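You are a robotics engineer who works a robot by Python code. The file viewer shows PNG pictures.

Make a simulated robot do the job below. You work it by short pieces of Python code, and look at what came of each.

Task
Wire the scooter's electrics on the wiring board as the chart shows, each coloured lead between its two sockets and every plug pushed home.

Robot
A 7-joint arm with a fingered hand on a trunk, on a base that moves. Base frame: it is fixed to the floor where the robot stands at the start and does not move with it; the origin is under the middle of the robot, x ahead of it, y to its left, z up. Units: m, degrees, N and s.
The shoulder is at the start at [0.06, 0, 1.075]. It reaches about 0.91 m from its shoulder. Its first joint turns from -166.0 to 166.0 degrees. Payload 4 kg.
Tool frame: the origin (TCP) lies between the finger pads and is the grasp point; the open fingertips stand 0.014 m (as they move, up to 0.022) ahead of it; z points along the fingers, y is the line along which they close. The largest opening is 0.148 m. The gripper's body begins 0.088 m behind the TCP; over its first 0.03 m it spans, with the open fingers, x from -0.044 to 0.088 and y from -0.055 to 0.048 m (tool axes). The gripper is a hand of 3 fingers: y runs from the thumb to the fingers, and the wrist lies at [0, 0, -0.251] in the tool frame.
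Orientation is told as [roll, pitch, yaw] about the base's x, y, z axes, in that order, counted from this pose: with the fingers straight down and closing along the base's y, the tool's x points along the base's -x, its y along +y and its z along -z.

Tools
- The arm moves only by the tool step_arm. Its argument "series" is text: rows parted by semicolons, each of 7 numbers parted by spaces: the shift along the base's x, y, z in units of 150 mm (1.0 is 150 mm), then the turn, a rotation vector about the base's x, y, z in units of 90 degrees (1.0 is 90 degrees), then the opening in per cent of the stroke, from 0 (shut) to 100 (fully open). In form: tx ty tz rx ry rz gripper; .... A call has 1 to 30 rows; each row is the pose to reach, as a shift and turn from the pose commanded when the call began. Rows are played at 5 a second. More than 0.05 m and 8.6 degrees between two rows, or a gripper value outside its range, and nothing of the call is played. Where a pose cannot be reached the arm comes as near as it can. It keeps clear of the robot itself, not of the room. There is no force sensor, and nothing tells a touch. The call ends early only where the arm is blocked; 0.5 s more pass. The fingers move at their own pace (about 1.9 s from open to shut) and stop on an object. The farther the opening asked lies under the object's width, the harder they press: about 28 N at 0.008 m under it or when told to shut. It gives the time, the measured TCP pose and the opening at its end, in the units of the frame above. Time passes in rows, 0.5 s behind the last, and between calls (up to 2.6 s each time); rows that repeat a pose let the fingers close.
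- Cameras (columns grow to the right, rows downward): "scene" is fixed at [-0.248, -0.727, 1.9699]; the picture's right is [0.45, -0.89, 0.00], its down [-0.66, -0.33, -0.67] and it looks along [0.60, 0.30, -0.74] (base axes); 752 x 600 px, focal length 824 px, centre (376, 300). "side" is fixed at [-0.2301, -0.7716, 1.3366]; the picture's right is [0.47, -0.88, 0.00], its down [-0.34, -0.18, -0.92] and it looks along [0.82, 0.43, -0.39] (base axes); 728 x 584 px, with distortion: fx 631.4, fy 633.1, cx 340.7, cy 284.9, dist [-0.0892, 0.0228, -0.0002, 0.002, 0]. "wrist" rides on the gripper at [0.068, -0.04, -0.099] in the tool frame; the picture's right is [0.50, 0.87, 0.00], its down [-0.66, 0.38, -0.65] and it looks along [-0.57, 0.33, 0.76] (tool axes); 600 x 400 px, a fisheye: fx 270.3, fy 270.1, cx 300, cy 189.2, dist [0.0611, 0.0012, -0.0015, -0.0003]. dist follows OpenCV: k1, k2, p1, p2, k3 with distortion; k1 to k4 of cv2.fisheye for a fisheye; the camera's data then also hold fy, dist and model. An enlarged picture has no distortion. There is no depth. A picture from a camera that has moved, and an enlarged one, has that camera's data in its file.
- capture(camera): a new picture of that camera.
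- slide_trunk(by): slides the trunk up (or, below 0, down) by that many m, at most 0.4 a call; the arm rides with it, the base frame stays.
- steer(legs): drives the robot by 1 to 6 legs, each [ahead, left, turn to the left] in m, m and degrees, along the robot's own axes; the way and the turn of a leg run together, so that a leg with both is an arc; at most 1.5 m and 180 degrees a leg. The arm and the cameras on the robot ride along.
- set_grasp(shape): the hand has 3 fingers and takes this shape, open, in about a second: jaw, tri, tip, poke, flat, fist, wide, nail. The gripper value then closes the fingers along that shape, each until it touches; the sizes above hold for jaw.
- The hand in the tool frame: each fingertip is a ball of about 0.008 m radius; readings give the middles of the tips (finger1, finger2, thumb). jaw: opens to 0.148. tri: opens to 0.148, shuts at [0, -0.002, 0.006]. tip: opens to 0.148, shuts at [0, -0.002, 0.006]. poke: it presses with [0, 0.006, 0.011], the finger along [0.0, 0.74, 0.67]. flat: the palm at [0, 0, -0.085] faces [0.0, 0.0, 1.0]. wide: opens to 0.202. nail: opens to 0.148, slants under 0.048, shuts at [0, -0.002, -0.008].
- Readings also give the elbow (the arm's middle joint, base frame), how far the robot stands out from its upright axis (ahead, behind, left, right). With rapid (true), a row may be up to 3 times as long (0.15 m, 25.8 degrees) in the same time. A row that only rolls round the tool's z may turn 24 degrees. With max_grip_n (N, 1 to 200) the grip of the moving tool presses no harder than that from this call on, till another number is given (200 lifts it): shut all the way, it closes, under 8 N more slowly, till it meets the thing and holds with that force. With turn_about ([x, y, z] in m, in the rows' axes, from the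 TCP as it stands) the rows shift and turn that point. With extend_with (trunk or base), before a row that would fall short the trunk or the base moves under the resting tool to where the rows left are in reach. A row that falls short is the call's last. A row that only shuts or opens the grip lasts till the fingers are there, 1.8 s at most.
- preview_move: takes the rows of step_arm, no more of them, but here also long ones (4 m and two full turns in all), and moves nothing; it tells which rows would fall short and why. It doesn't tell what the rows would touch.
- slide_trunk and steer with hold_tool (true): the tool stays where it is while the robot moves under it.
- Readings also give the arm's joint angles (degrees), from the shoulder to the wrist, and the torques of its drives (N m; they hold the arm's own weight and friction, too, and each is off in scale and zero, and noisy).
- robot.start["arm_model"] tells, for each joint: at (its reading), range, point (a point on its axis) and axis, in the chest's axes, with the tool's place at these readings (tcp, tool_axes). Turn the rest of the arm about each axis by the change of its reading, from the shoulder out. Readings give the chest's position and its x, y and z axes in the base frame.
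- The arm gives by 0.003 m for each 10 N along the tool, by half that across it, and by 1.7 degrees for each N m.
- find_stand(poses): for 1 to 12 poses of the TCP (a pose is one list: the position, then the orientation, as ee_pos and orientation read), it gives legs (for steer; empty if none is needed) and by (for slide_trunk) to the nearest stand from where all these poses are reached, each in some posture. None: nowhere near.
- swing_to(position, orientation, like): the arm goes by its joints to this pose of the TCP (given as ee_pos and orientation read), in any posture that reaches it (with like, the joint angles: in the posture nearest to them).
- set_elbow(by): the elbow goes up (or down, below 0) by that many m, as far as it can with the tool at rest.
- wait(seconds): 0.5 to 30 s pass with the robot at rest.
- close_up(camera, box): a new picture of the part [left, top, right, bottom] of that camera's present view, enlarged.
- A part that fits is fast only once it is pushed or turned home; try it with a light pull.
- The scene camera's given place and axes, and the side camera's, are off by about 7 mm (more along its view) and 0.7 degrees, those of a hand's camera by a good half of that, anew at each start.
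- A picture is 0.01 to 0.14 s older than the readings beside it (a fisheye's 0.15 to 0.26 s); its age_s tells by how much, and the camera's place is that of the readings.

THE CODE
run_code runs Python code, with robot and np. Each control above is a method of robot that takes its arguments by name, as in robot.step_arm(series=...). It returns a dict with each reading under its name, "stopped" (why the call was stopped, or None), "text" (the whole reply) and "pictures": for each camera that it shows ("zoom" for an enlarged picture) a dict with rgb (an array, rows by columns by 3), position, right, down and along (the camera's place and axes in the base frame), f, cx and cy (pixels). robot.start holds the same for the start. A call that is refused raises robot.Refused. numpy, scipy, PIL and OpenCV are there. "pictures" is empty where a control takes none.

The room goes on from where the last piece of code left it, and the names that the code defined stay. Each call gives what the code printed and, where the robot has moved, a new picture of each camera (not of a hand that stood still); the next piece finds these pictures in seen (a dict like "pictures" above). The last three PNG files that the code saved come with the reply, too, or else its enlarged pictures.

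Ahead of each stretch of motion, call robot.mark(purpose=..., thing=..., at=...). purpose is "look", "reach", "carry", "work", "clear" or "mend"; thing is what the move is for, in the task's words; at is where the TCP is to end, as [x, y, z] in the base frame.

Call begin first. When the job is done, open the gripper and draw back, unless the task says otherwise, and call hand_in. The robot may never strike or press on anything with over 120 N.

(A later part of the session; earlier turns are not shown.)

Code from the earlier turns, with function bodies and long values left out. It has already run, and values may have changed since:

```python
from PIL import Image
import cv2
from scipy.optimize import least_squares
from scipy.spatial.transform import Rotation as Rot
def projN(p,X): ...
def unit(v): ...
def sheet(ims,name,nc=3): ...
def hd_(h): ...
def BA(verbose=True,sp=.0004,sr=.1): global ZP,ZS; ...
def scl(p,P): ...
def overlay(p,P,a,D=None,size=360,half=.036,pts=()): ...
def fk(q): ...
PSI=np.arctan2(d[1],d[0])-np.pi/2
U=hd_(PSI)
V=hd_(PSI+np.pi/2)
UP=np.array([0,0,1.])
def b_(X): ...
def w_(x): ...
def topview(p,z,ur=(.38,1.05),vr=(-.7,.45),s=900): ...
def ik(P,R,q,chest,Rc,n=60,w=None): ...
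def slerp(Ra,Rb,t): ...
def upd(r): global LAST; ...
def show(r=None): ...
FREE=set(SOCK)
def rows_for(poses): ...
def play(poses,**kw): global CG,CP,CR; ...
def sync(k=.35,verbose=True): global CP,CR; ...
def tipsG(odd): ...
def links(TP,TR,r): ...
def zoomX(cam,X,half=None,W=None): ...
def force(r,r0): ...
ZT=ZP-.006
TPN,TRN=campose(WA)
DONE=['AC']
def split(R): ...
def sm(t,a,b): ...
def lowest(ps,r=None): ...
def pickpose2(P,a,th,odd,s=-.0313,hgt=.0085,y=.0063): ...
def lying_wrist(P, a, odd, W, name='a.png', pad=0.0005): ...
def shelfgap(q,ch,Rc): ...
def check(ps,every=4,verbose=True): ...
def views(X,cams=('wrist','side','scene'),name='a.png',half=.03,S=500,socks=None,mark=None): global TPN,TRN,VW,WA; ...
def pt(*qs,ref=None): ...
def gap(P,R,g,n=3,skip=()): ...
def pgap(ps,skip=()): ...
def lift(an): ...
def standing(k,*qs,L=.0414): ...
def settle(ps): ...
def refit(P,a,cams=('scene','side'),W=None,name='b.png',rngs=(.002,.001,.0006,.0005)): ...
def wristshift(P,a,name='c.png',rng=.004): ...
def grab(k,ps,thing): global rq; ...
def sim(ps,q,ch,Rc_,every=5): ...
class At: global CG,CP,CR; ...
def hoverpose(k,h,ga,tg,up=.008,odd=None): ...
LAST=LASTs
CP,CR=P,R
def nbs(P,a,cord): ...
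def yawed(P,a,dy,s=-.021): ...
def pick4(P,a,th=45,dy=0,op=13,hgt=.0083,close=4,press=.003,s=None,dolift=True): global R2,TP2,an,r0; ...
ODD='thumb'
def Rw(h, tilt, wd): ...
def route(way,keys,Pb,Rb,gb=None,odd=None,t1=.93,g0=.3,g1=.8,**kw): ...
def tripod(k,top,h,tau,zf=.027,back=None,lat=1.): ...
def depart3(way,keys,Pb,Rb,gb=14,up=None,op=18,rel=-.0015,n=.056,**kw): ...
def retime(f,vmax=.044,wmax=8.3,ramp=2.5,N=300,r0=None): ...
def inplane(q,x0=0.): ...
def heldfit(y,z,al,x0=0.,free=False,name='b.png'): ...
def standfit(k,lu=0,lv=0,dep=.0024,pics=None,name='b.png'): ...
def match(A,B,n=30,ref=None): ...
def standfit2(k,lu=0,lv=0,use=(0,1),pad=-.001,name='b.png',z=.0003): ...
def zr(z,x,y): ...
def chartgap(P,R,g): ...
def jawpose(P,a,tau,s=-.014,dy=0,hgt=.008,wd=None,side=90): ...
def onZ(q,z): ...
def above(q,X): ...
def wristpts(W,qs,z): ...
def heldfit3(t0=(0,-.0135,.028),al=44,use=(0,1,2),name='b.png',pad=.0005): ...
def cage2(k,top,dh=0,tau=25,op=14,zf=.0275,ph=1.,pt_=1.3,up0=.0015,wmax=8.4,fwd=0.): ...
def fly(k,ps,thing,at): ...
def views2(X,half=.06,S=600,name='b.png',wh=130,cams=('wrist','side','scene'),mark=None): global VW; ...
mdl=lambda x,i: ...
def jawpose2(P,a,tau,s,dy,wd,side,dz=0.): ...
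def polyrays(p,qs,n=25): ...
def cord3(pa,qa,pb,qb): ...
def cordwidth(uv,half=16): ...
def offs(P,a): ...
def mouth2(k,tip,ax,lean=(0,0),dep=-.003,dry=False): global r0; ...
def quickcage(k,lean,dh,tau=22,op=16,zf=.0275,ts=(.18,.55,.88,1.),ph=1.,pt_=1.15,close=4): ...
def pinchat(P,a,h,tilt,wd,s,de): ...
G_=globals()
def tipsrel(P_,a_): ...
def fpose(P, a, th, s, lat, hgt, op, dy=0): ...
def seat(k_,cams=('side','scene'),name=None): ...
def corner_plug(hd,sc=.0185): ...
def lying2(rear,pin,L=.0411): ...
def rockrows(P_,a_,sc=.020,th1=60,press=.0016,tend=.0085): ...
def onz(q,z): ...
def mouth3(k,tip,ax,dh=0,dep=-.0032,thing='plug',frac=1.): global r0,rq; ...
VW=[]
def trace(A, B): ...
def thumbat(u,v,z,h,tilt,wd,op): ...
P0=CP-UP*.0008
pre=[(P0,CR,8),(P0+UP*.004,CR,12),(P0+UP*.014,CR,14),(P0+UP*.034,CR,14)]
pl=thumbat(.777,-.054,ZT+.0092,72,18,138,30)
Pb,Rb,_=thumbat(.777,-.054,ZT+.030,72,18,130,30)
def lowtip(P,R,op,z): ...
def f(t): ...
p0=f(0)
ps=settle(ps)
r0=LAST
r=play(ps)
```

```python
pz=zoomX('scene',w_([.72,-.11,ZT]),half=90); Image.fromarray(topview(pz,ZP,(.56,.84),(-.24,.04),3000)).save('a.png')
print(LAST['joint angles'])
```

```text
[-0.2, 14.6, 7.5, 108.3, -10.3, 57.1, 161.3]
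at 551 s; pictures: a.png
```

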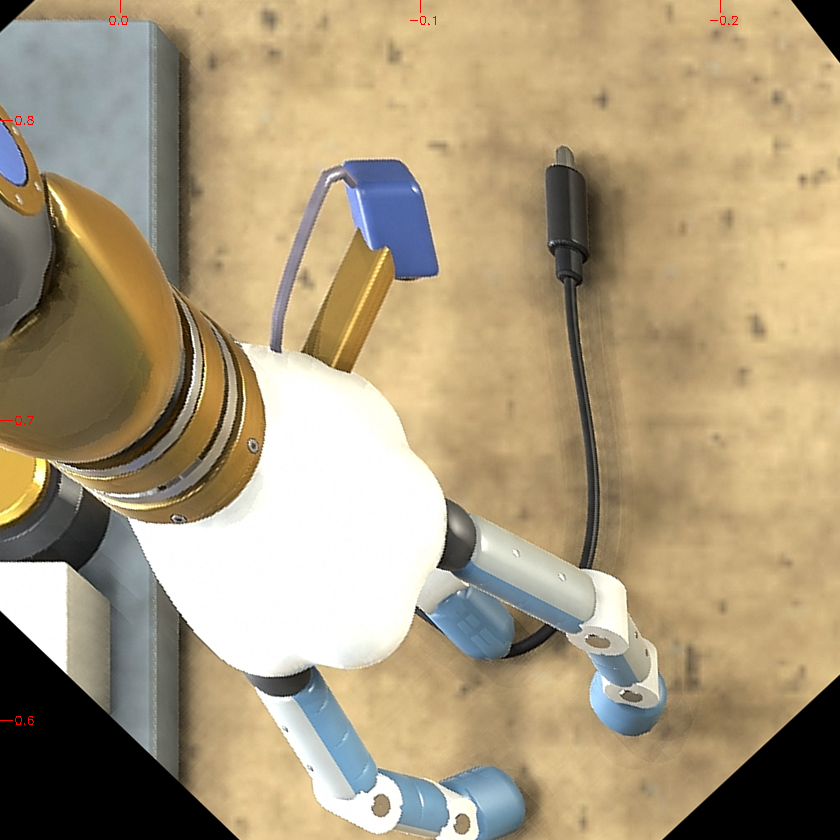

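```python
B1,ab1=refit(w_([.782,-.148,ZP]),hd_(np.radians(2.5)+PSI))
q0=np.array(LAST['joint angles']); ch=np.array(LAST['chest position']); Rc_=np.array(LAST['chest axes']).T
for dy in (0,6,12):
    P,R=pickpose2(*yawed(B1,unit(ab1*[1,1,0]),dy,-.017),43,ODD,s=-.017); q=q0
    for t in np.linspace(0,1,14): q,e,el=ik(CP+(P-CP)*t,slerp(CR,R,t),q,ch,Rc_)
    print(dy,np.round(q),round(e,4),round(shelfgap(q,ch,Rc_),3),np.round(b_(el),2))
```

```text
front(b) [ 0.7813 -0.1488  0.826 ] hd 1.9 pitch 0.5 0.01 205
0 [ -5.  20.  -6. 114.  41.   4. 139.] 0.0002 0.133 [ 0.34 -0.15  1.22]
6 [ 10.  20.   9. 114.  45.   5. 126.] 0.0 0.132 [ 0.34 -0.18  1.22]
12 [ 19.  22.  18. 113.  49.   8. 114.] 0.0002 0.13 [ 0.34 -0.2   1.21]
at 551 s; pictures: b.png
```

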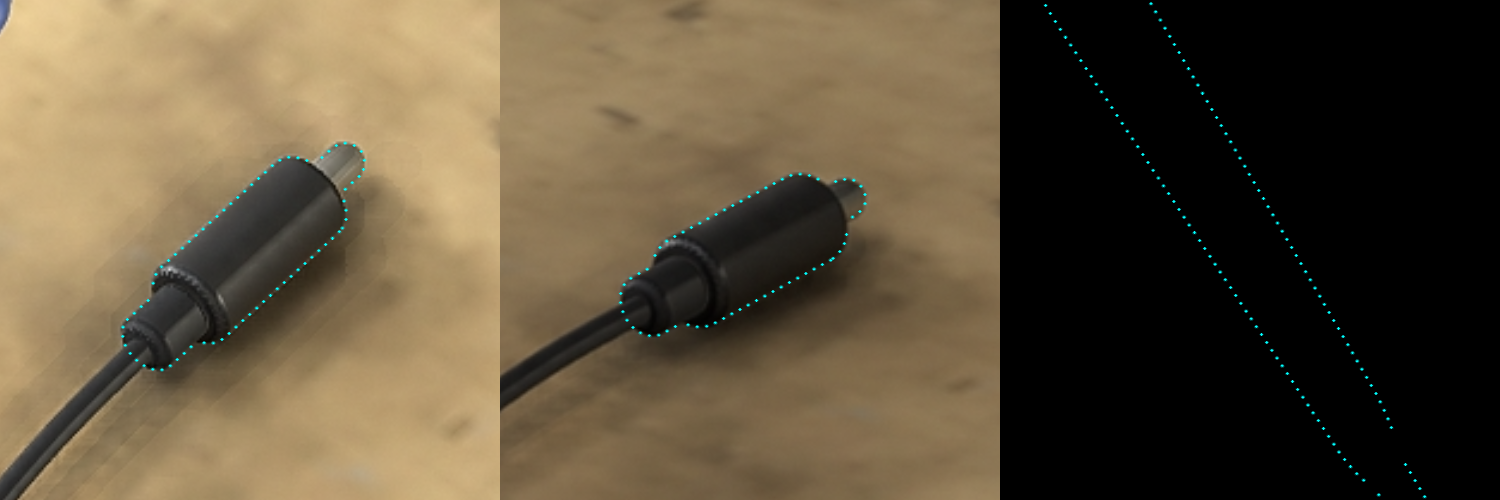

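```python
B1[2]=ZP; ab1=unit(ab1*[1,1,0])
Pq,Rq=pickpose2(*yawed(B1,ab1,3,-.017),43,ODD,s=-.017); Pb=Pq+UP*.022
ps=route([b_(CP+UP*.028+U*.006),(.67,-.146,.892),b_(Pb+UP*.018-U*.015)],[(.15,31,7,110),(.5,16,26,180)],Pb,Rq,gb=13,r0=1.5,t1=.9)
ps=settle(ps); check(ps,every=2); pgap(ps)
t=robot.preview_move(series=rows_for(ps))['text']; print(t)
if t.startswith('every row'):
    robot.mark(purpose='reach',thing='second black plug',at=Pq.tolist())
    r=play(ps); show(); W=sync()
    Pr,ar=refit(B1,ab1); Pn,an_=lying_wrist(B1,ab1,ODD,W)
```

```text
1 [ -3  12   3 104  -8  59 161] [ 0.62  -0.141  0.878] 0.103
   3 [ -5   8  -2 110  -4  44 165] [ 0.652 -0.145  0.89 ] 0.118
   5 [ -8   8  -8 114   5  27 165] [ 0.694 -0.148  0.892] 0.118
   7 [ -1  13  -2 115  26  10 151] [ 0.747 -0.149  0.878] 0.118
   9 [  2  18   1 113  28   8 148] [ 0.765 -0.149  0.859] 0.119
   10 [  2  18   1 113  28   8 148] [ 0.765 -0.149  0.858] 0.119
rows 11 ik err 0.0001 shelf gap 0.103 joint margin 6 lowest [14, 39, 44, 47, 49, 51, 48, 39, 24, 19, 18]
least gap ('board', 83) at row 9 of 11 [86, 95, 96, 97, 98, 99, 98, 92, 85, 83, 83]
every row is in reach
fingertips at the last pose, as now bent (base frame): [[0.683, -0.378, 0.843], [0.693, -0.327, 0.843], [0.721, -0.359, 0.874]]
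t 553.4 tcp(b) [ 0.7661 -0.1494  0.8562] ori [-42.9, -0.1, 79.0] open 0.0184 q [3.8, 18.3, 3.5, 112.0, 22.0, 7.7, 153.6] elbow [ 0.3265 -0.1631  1.2231] chest [ 0.1267 -0.1593  0.9145]
tips [ 15.6   8.1   5.7 -15.5   8.9   5.5   1.2 -18.3   5.9] tau [0.26, -17.24, 0.6, -5.13, 0.11, -0.7, -0.09]
err mm [ 0.7 -0.8 -1.6] deg [0.04 0.17 0.04]
front(b) [ 0.7398 -0.182   0.8508] hd -2.4 pitch 2.5 0.15 44
wrist sees it off by [1.5 6.8 0. ] turn 11.7 0.06 9
at 553 s; pictures: scene, wrist, side, b.png, a.png
```

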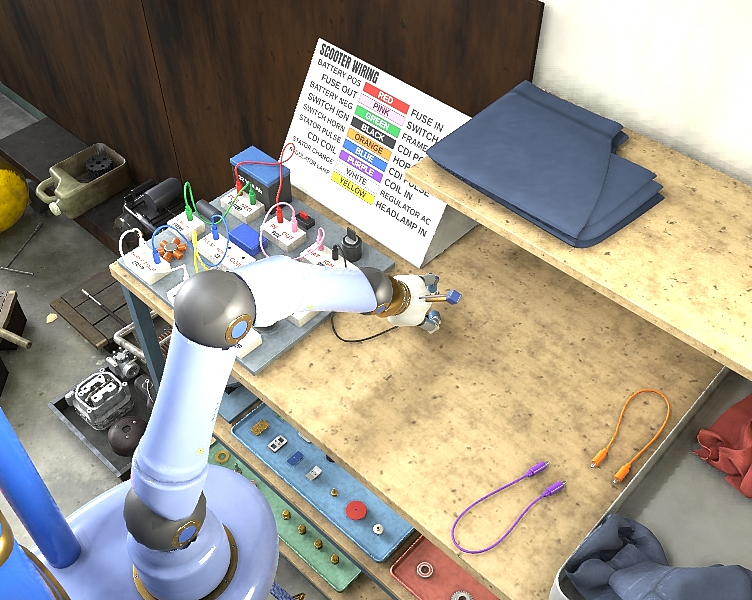

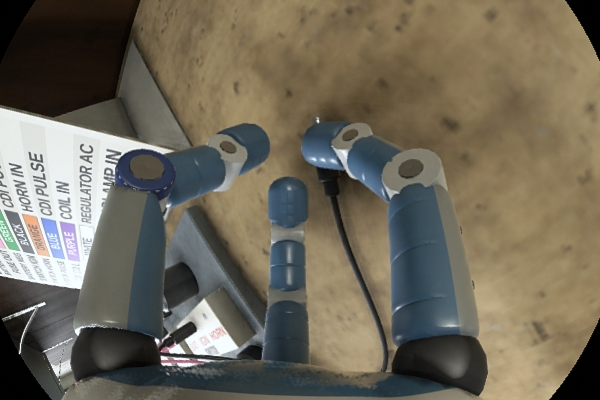

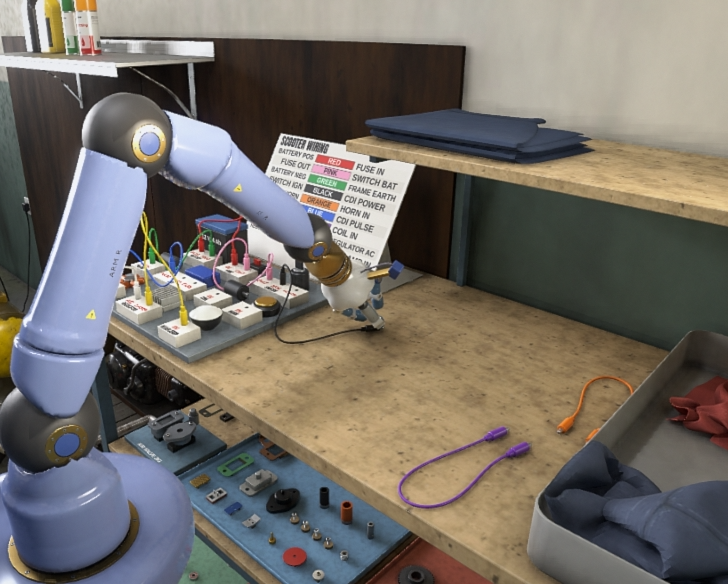

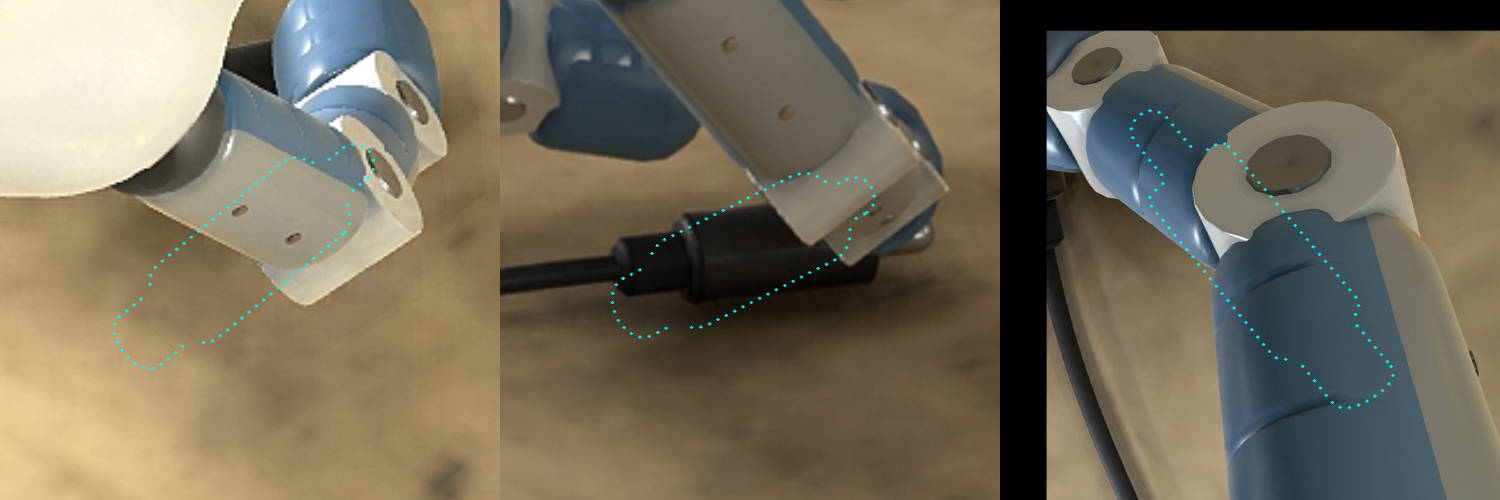

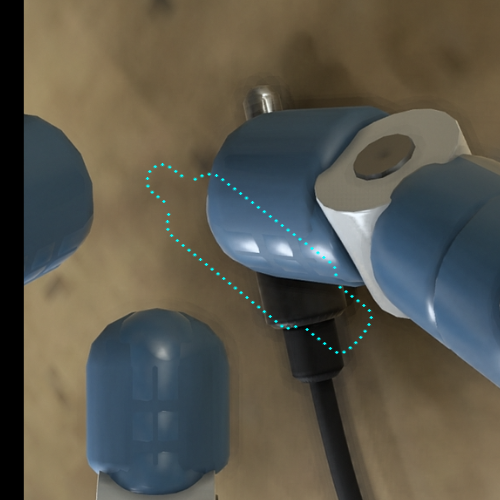

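```python
views(B1-ab1*.012-V*.005,half=.04,S=600,cams=('wrist','side'))
pz=zoomX('scene',w_([.72,-.11,ZT]),half=90); Image.fromarray(topview(pz,ZT+.002,(.56,.84),(-.24,.04),2500)).save('b.png')
```

```text
at 553 s; pictures: a.png, b.png
```

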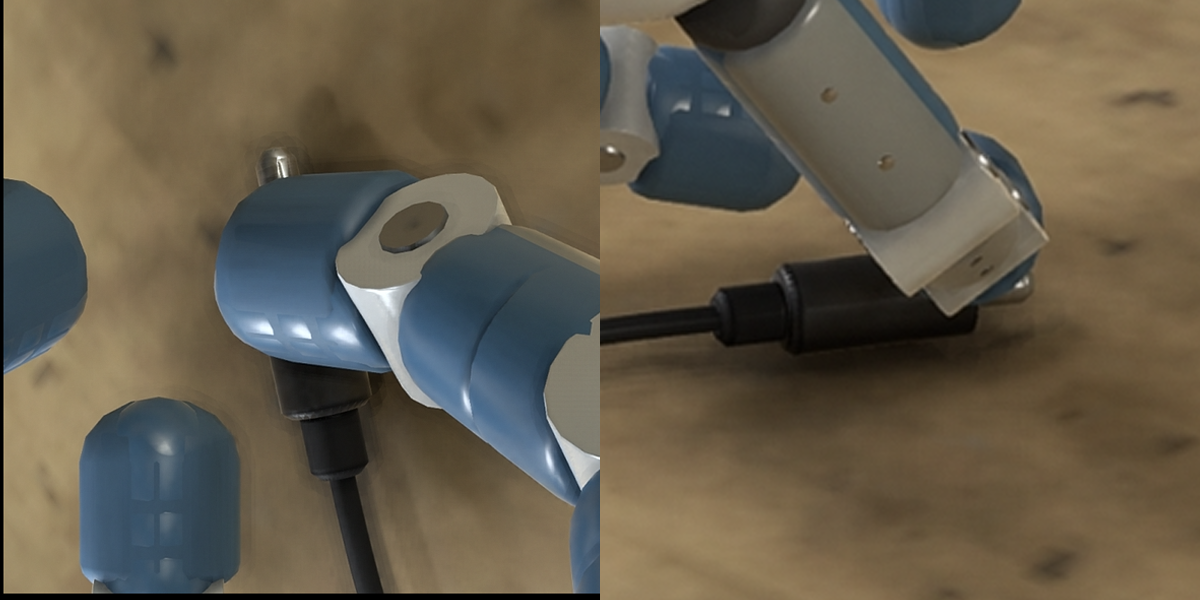

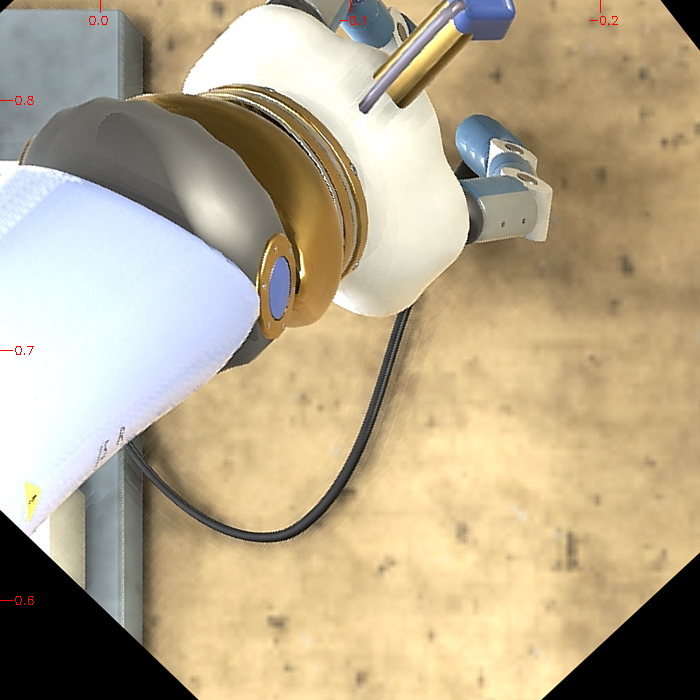

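```python
e=pt((339,470),(719,317)); c=pt((275,165),(1015,288)); a_=unit(c-e); P_=e+a_*.0347
print(b_(P_),np.degrees(np.arctan2(a_[1],a_[0])-PSI),np.degrees(np.arcsin(a_[2])),np.linalg.norm(c-e))
a_=unit(a_*[1,1,0]); P_[2]=ZP
Pn,an_=lying_wrist(P_,a_,ODD,W)
q0=np.array(LAST['joint angles']); ch=np.array(LAST['chest position']); Rc_=np.array(LAST['chest axes']).T
for dy in (0,6,12):
    P,R=pickpose2(*yawed(P_,a_,dy,-.017),43,ODD,s=-.017); q=q0
    for t in np.linspace(0,1,14): q,e_,el=ik(CP+(P-CP)*t,slerp(CR,R,t),q,ch,Rc_)
    print(dy,np.round(q),round(e_,4),round(shelfgap(q,ch,Rc_),3),np.round(b_(el),2),gap(P,R,13))
    ps=[(CP+(P+UP*.018-CP)*t,slerp(CR,R,t),13) for t in np.linspace(0,1,7)[1:]]; print(robot.preview_move(series=rows_for(ps))['text'])
```

```text
point [ 748.7 -141.3  825. ] miss [0.9 0.9]
point [ 784.1 -162.9  824.5] miss [0.9 0.9]
[ 0.7783 -0.1594  0.8246] -31.43510021774894 -0.7070392259779917 0.04148293805505847
wrist sees it off by [-1.7 -1.   0. ] turn -3.9 0.09 28
0 [-66.  77. -97. 106.  85.  51. 167.] 0.0 0.121 [0.35 0.13 0.99] [('board', 57), ('bSW', 71), ('horn', 76)]
every row is in reach
fingertips at the last pose, as now bent (base frame): [[0.681, -0.364, 0.844], [0.703, -0.343, 0.844], [0.705, -0.368, 0.862]]
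6 [-66.  61. -85. 109.  78.  36. 158.] 0.0 0.124 [0.34 0.1  1.08] [('board', 59), ('bSW', 75), ('horn', 82)]
every row is in reach
fingertips at the last pose, as now bent (base frame): [[0.683, -0.365, 0.844], [0.702, -0.342, 0.844], [0.707, -0.367, 0.862]]
12 [-60.  42. -69. 111.  67.  19. 153.] 0.0 0.128 [0.33 0.03 1.16] [('board', 62), ('bSW', 78), ('horn', 89)]
every row is in reach
fingertips at the last pose, as now bent (base frame): [[0.684, -0.366, 0.844], [0.7, -0.341, 0.844], [0.708, -0.365, 0.862]]
at 553 s; pictures: scene, wrist, side, a.png
```

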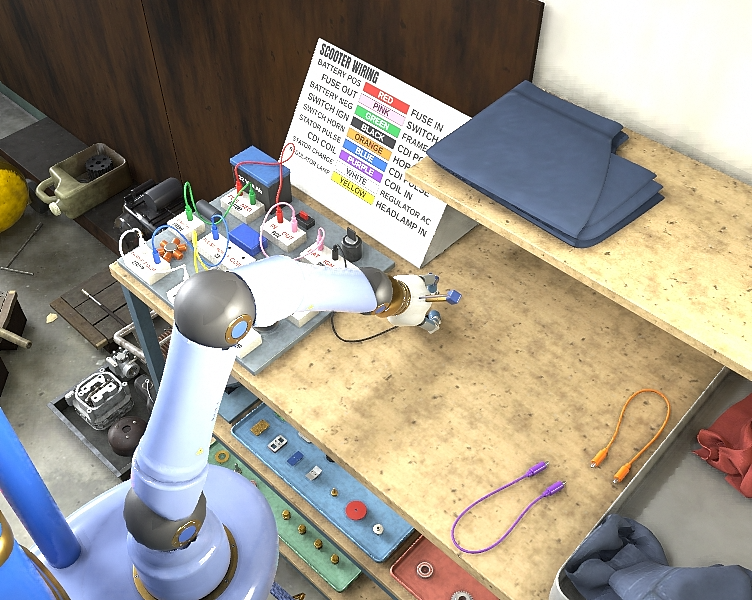

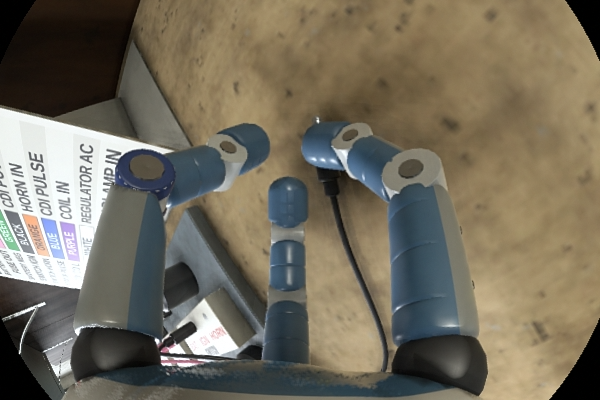

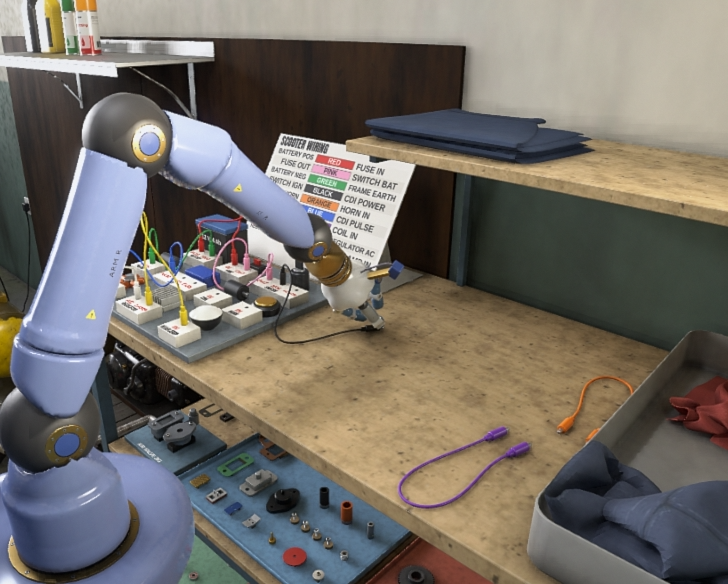

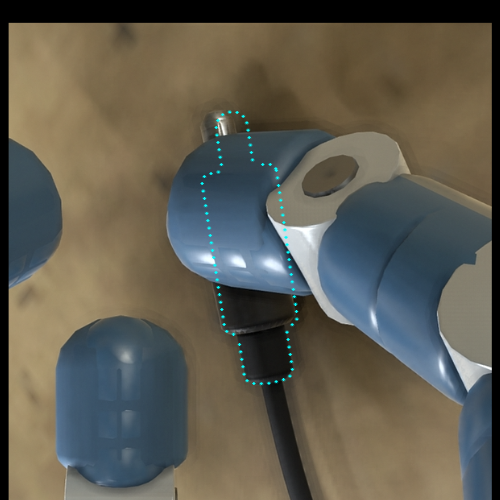

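```python
def ik_all(P,R,ch,Rc,j3s,q_seed):
    out=[]; Pl=Rc.T@(P-ch); Rl=Rc.T@R; q=np.array(q_seed,float)
    for j3 in j3s:
        def f(x):
            p,r,pts,ax=fk(np.insert(x,2,j3)); return np.r_[p-Pl,Rot.from_matrix(r@Rl.T).as_rotvec()*.3]
        s=least_squares(f,np.delete(q,2),x_scale=10.); q=np.insert(s.x,2,j3); out.append((q.copy(),np.linalg.norm(s.fun),Rc@fk(q)[2][3]+ch))
    return out
for dy in (0,8):
    P,R=pickpose2(*yawed(P_,a_,dy,-.017),43,ODD,s=-.017)
    for seed in ([-20,22,0,110,-60,25,260],[-20,22,0,110,110,-25,90]):
        for q,e_,el in ik_all(P,R,ch,Rc_,[0,-20,-40,-55,-70,-80,-90,-100] if seed[5]>0 else [0,-20,20],seed): print(dy,np.round(q),round(e_,4),np.round(b_(el),2))
```

```text
0 [-13.  25.   0. 106. -64.  32. 276.] 0.0 [ 0.36 -0.12  1.2 ]
0 [-29.  26. -20. 106. -52.  26. 268.] 0.0 [ 0.35 -0.08  1.2 ]
0 [-44.  30. -40. 106. -30.  20. 251.] 0.0 [ 0.34 -0.04  1.19]
0 [-54.  36. -55. 106.   0.  18. 225.] 0.0 [ 0.34 -0.    1.17]
0 [-62.  47. -70. 106.  40.  22. 192.] 0.0 [0.34 0.05 1.14]
0 [-65.  56. -80. 106.  61.  30. 177.] 0.0 [0.34 0.08 1.1 ]
0 [-66.  68. -90. 106.  76.  42. 169.] 0.0 [0.34 0.11 1.04]
0 [ -65.   81. -100.  106.   88.   55.  167.] 0.0 [0.36 0.13 0.97]
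0 [-13.  25.   0. 106. 116. -32.  96.] 0.0 [ 0.36 -0.12  1.2 ]
0 [-29.  26. -20. 106. 128. -26.  88.] 0.0 [ 0.35 -0.08  1.2 ]
0 [  3.  26.  20. 106. 107. -39. 100.] 0.0 [ 0.37 -0.16  1.2 ]
8 [-10.  23.   0. 110. -67.  24. 272.] 0.0 [ 0.35 -0.13  1.21]
8 [-27.  24. -20. 110. -54.  18. 262.] 0.0 [ 0.34 -0.09  1.21]
8 [-42.  28. -40. 110. -26.  13. 239.] 0.0 [ 0.34 -0.05  1.2 ]
8 [-53.  34. -55. 110.  18.  12. 200.] 0.0 [ 0.33 -0.01  1.18]
8 [-61.  44. -70. 110.  59.  20. 166.] 0.0 [0.33 0.04 1.15]
8 [-65.  54. -80. 110.  75.  30. 156.] 0.0 [0.34 0.08 1.11]
8 [-66.  67. -90. 110.  87.  42. 152.] 0.0 [0.35 0.11 1.05]
8 [ -65.   80. -100.  110.   96.   57.  152.] 0.0 [0.36 0.12 0.98]
8 [-10.  23.   0. 110. 113. -24.  92.] 0.0 [ 0.35 -0.13  1.21]
8 [-27.  24. -20. 110. 126. -18.  82.] 0.0 [ 0.34 -0.09  1.21]
8 [  6.  24.  20. 110. 104. -31.  96.] 0.0 [ 0.36 -0.16  1.21]
at 553 s; pictures: none, as the robot has not moved
```

```python
print([n for n in G_ if 'rpy' in n.lower() or 'ori' in n.lower()])
Pq,Rq=pickpose2(*yawed(P_,a_,0,-.017),43,ODD,s=-.017); Pb=Pq+UP*.026
q0=np.array(LAST['joint angles'])
for j3 in (0,10):
    qb=ik_all(Pb,Rq,ch,Rc_,[j3],[-20,22,0,110,110,-25,90])[0][0]; print(np.round(qb,1))
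    for t in np.linspace(0,1,9):
        p,r_,pts,ax=fk(q0+(qb-q0)*t); p=Rc_@p+ch; r_=Rc_@r_; print(round(t,2),np.round(b_(p),3),lowest([(p,r_,13)]),round(split(r_)[1]),round(np.degrees(np.linalg.norm(split(r_)[0]))),gap(p,r_,13,n=1))
```

```text
[]
[-12.5  22.6   0.  104.6 121.2 -33.7  89.3]
0.0 [ 0.767 -0.149  0.858] [18] 5 43 [('board', 82)]
0.12 [ 0.787 -0.139  0.875] [34] 2 48 [('board', 78)]
0.25 [ 0.803 -0.136  0.889] [49] -3 52 [('board', 81)]
0.38 [ 0.814 -0.139  0.9  ] [59] -8 55 [('board', 86)]
0.5 [ 0.817 -0.145  0.904] [63] -13 56 [('board', 90)]
0.62 [ 0.814 -0.152  0.902] [61] -19 56 [('board', 91)]
0.75 [ 0.804 -0.157  0.894] [53] -24 53 [('board', 88)]
0.88 [ 0.788 -0.157  0.88 ] [40] -28 49 [('board', 80)]
1.0 [ 0.765 -0.151  0.862] [22] -31 43 [('board', 66)]
[ -4.5  22.8  10.  104.6 116.6 -36.6  92.1]
0.0 [ 0.767 -0.149  0.858] [18] 5 43 [('board', 82)]
0.12 [ 0.788 -0.137  0.876] [35] 2 48 [('board', 78)]
0.25 [ 0.805 -0.134  0.891] [50] -3 53 [('board', 80)]
0.38 [ 0.815 -0.136  0.902] [61] -8 56 [('board', 86)]
0.5 [ 0.819 -0.142  0.906] [65] -13 57 [('board', 90)]
0.62 [ 0.816 -0.149  0.904] [63] -19 56 [('board', 91)]
0.75 [ 0.806 -0.155  0.895] [55] -24 54 [('board', 88)]
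0.88 [ 0.789 -0.156  0.881] [40] -28 49 [('board', 80)]
1.0 [ 0.765 -0.151  0.862] [22] -31 43 [('board', 66)]
at 553 s; pictures: none, as the robot has not moved
```

```python
R00=np.diag([-1.,1,-1]); rpy=lambda R:Rot.from_matrix(R@R00.T).as_euler('xyz',degrees=True)
print(rpy(CR),LAST['orientation'])
qb=ik_all(Pb,Rq,ch,Rc_,[0],[-20,22,0,110,110,-25,90])[0][0]
robot.mark(purpose='reach',thing='second black plug',at=Pq.tolist())
r=upd(robot.swing_to(position=[round(float(x),4) for x in Pb],orientation=[round(float(x),2) for x in rpy(Rq)],like=[round(float(x),1) for x in qb]))
print(r['text'][:300]); CP,CR=Pb.copy(),Rq.copy(); show(); W=sync()
Pn,an_=lying_wrist(P_,a_,ODD,W); Pr,ar=refit(P_,a_,cams=('side',)) if False else (P_,a_)
views(P_-a_*.015,half=.036,S=600,name='b.png')
```

```text
[-42.9425  -0.0176  78.9287] [-42.9, -0.1, 79.0]
time_s: 555.6
ee_pos: [0.6927, -0.3546, 0.8611]
orientation: [-43.0, 0.0, 42.8]
opening: 0.0185
shape: jaw
fingertips: [[0.0149, 0.0091, 0.0055], [-0.015, 0.0082, 0.006], [0.0012, -0.0183, 0.0059]]
joint angles: [-11.7, 22.6, 1.0, 104.5, 120.9, -33.9, 89.2]
joint torques: [0.25, -18.53, 0.05, -5.11,
t 555.6 tcp(b) [ 0.7635 -0.1506  0.8611] ori [-43.0, 0.0, 42.8] open 0.0185 q [-11.7, 22.6, 1.0, 104.5, 120.9, -33.9, 89.2] elbow [ 0.3426 -0.1259  1.2144] chest [ 0.1268 -0.1593  0.9149]
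tips [ 14.9   9.1   5.5 -15.    8.2   6.    1.2 -18.3   5.9] tau [0.25, -18.53, 0.05, -5.11, -0.35, 0.03, -0.08]
err mm [-1.8  0.1 -0.5] deg [-0.05  0.08  0.22]
Traceback (most recent call last):
  File "code447", line 7, in <module>
    Pn,an_=lying_wrist(P_,a_,ODD,W); Pr,ar=refit(P_,a_,cams=('side',)) if False else (P_,a_)
           ~~~~~~~~~~~^^^^^^^^^^^^^
  File "code74", line 9, in lying_wrist
    x,m,n,E=fitplug([p],np.r_[P[:2]+(TP-CP)[:2],np.arctan2(a[1],a[0])],lambda x,i:(np.r_[x[:2],z],A(x[2]),DIM),rngs=(.003,.002,.001,.0005),vis=vis)
            ~~~~~~~^^^^^^^^^^^^^^^^^^^^^^^^^^^^^^^^^^^^^^^^^^^^^^^^^^^^^^^^^^^^^^^^^^^^^^^^^^^^^^^^^^^^^^^^^^^^^^^^^^^^^^^^^^^^^^^^^^^^^^^^^^^^^^^^
  File "code9", line 77, in fitplug
    s=least_squares(res,x,loss='cauchy',f_scale=max(.15,rg*150),x_scale=1.,diff_step=None,jac=lambda x:np.array([(res(x+d)-res(x-d))/(2e-5) for d in np.eye(len(x))*1e-5]).T,max_nfev=15)
  File "code9", line 76, in res
    return np.concatenate(r)
           ~~~~~~~~~~~~~~^^^
ValueError: need at least one array to concatenate
at 556 s; pictures: scene, wrist, side, 1989_zoom.png
```

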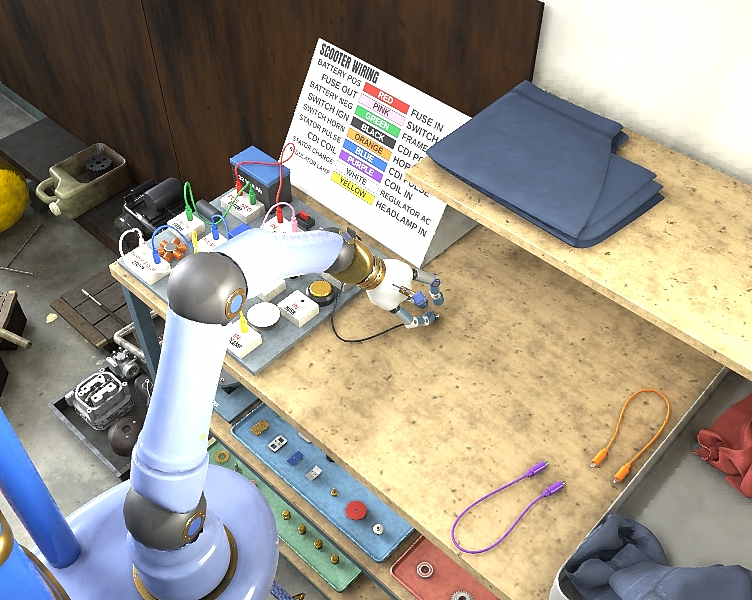

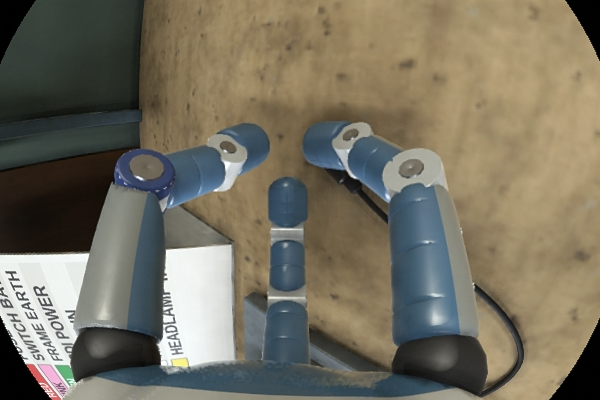

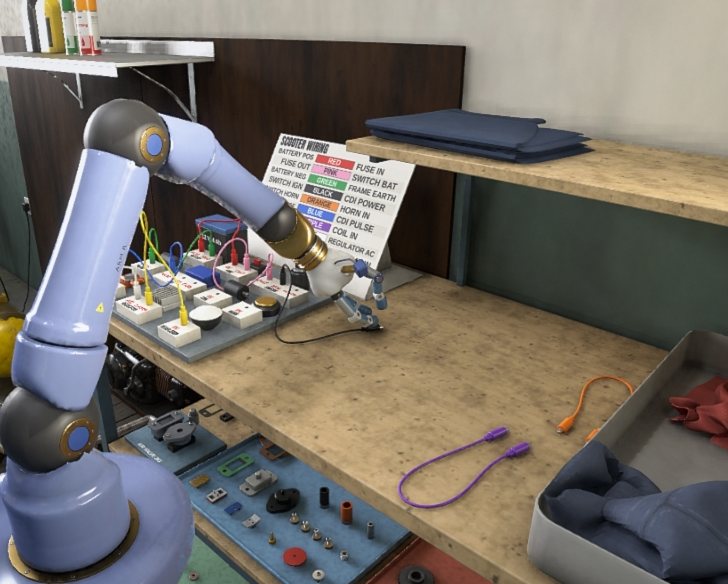

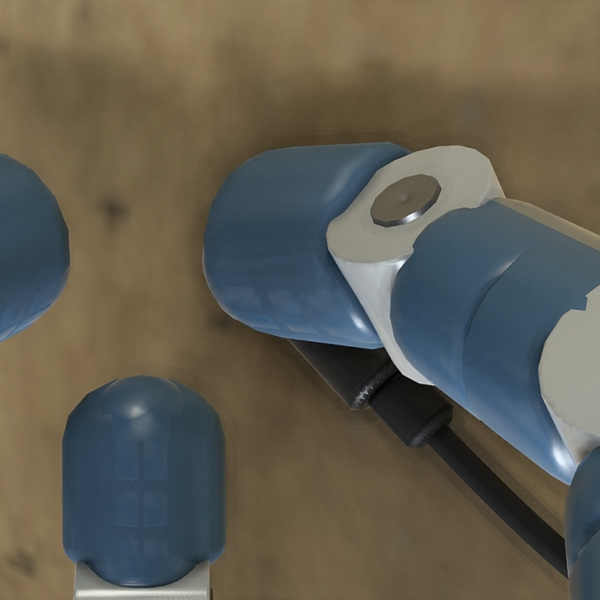

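```python
views(P_-a_*.015,half=.036,S=600,name='b.png')
sheet([overlay(v[0],P_,a_,size=600,half=.036) for v in VW],'a.png',3)
print(np.round(b_(TPN-CP)*1000,1))
```

```text
[-1.9 -0.3  0.1]
at 556 s; pictures: b.png, a.png
```

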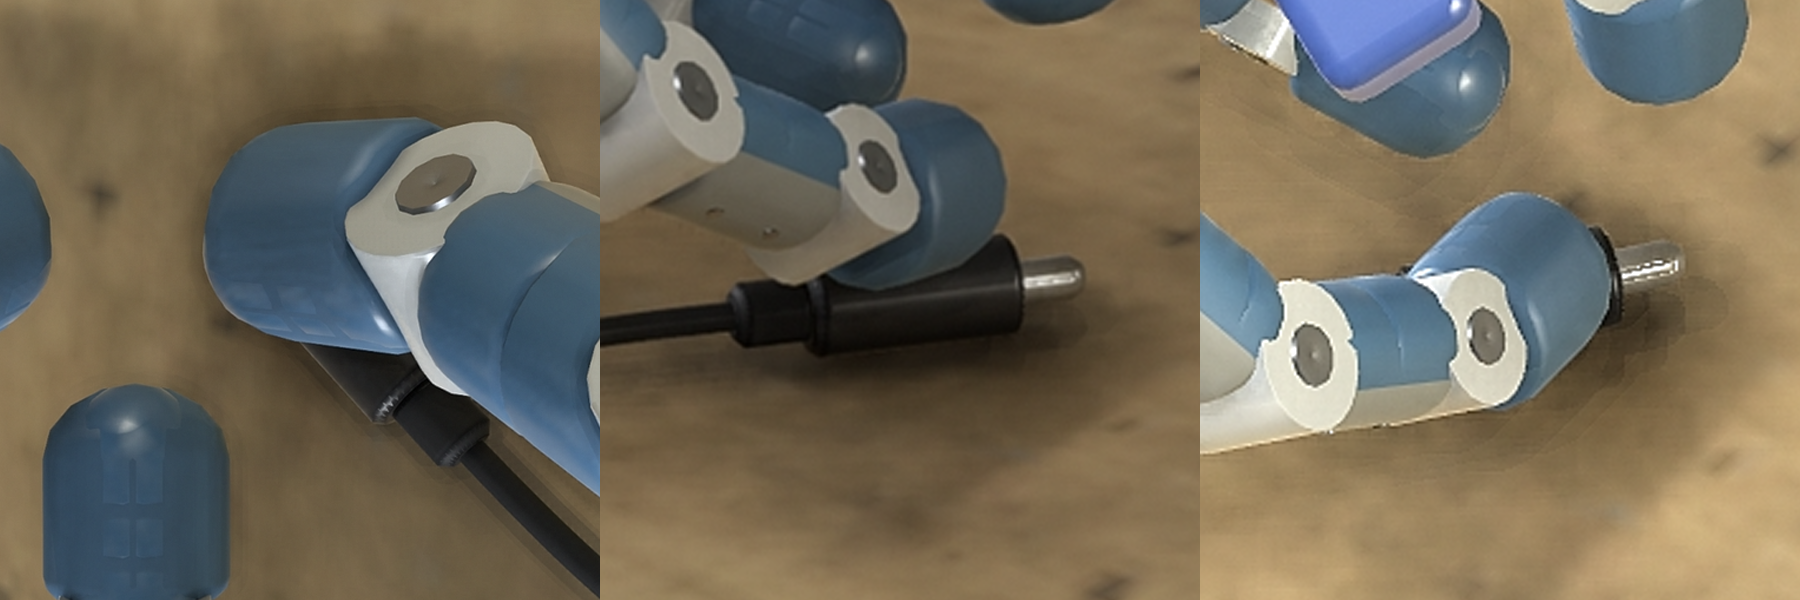

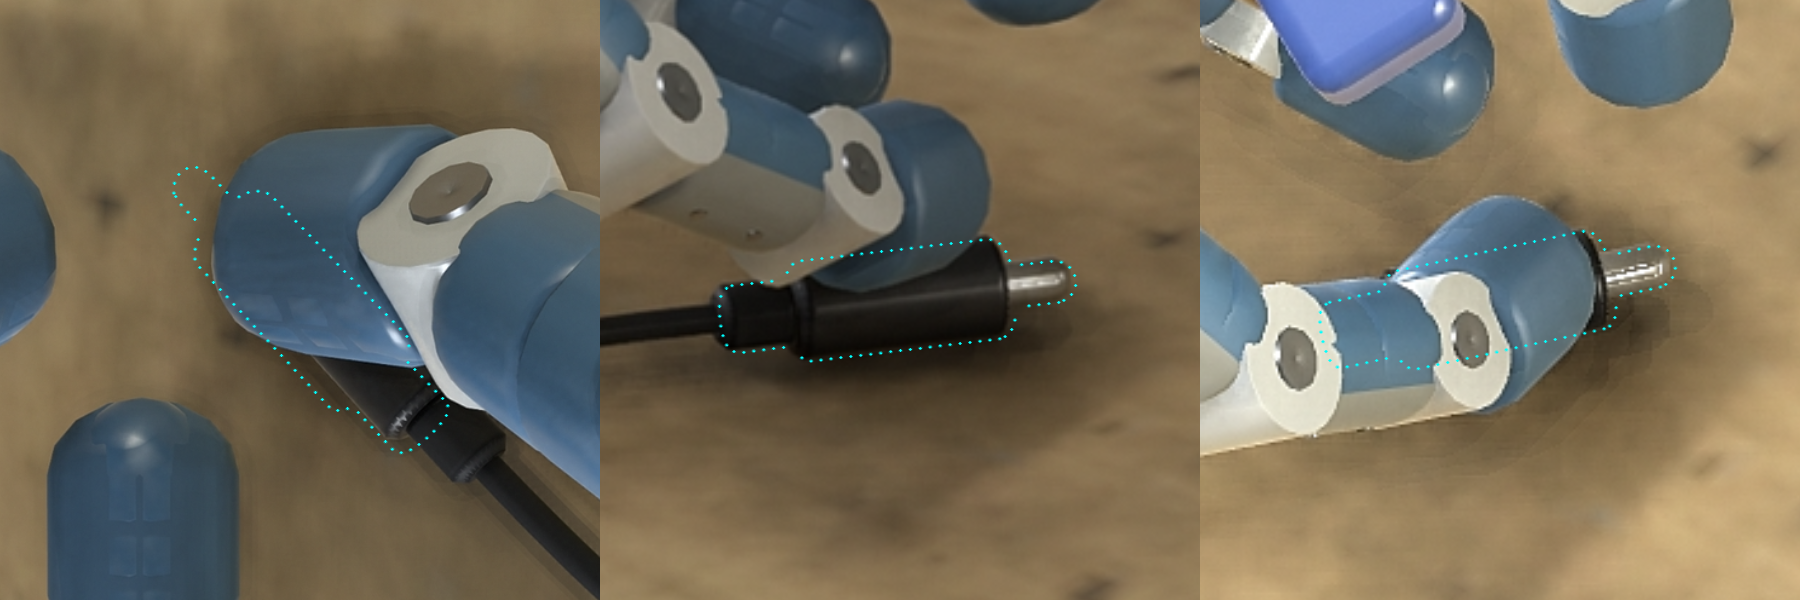

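```python
ims=[]
for (p,o,kk,S) in VW[1:]:
    M=np.array([[kk,0,-o[0]*kk+.5*kk-.5],[0,kk,-o[1]*kk+.5*kk-.5]]); im=cv2.warpAffine(p['rgb'],M,(S,S),flags=cv2.INTER_CUBIC)
    for t in LAST['fingertips']:
        X=CP+CR@np.array(t); q=(projN(p,X)[0]-o)*kk; cv2.circle(im,(int(q[0]),int(q[1])),int(.008*scl(p,X)*kk),(0,255,255),1)
    ims.append(im)
sheet(ims,'a.png',2); print(robot.capture(camera='wrist')['text'])
```

```text
taken
at 556 s; pictures: a.png
```

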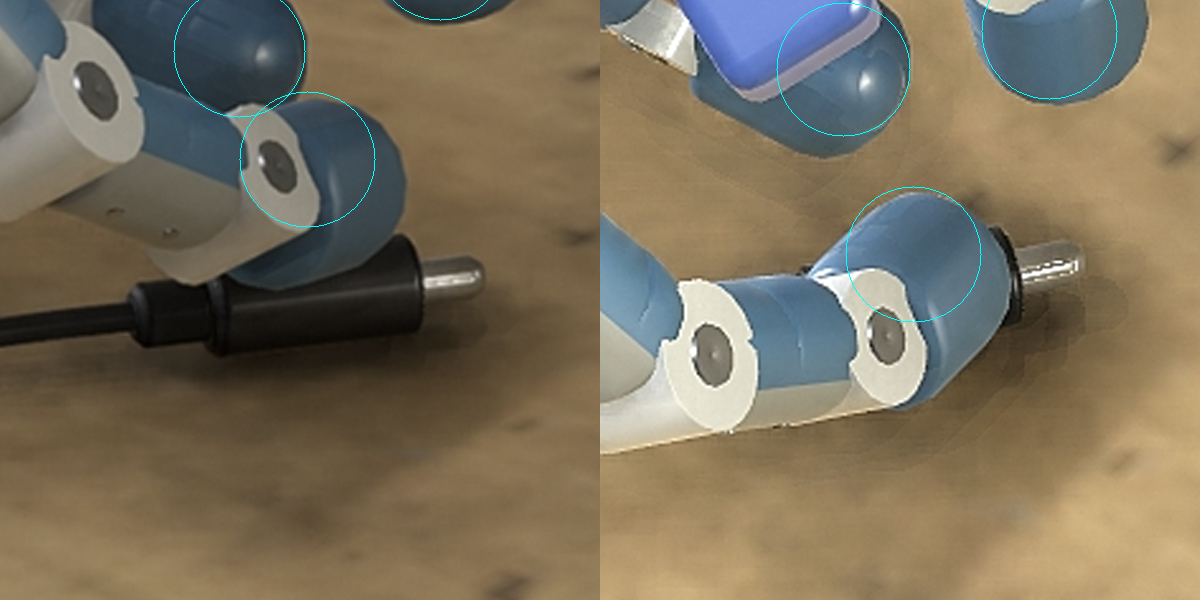

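```python
P_=P_-a_*.0007; P_[2]=ZP
Pq,Rq=pickpose2(P_,a_,43,ODD,s=-.017)
ps=settle([(Pq+UP*.014,Rq,13),(Pq+UP*.005,Rq,13),(Pq+UP*.0035,Rq,13)])
r=play(ps); W=sync(); Pn,an_=lying_wrist(P_,a_,ODD,W)
views(P_-a_*.015,half=.036,S=600,name='b.png')
```

```text
err mm [-0.5  0.3  0.2] deg [0.   0.2  0.19]
wrist sees it off by [0.2 0.6 0. ] turn 0.7 0.05 65
at 557 s; pictures: scene, wrist, side, a.png, b.png
```

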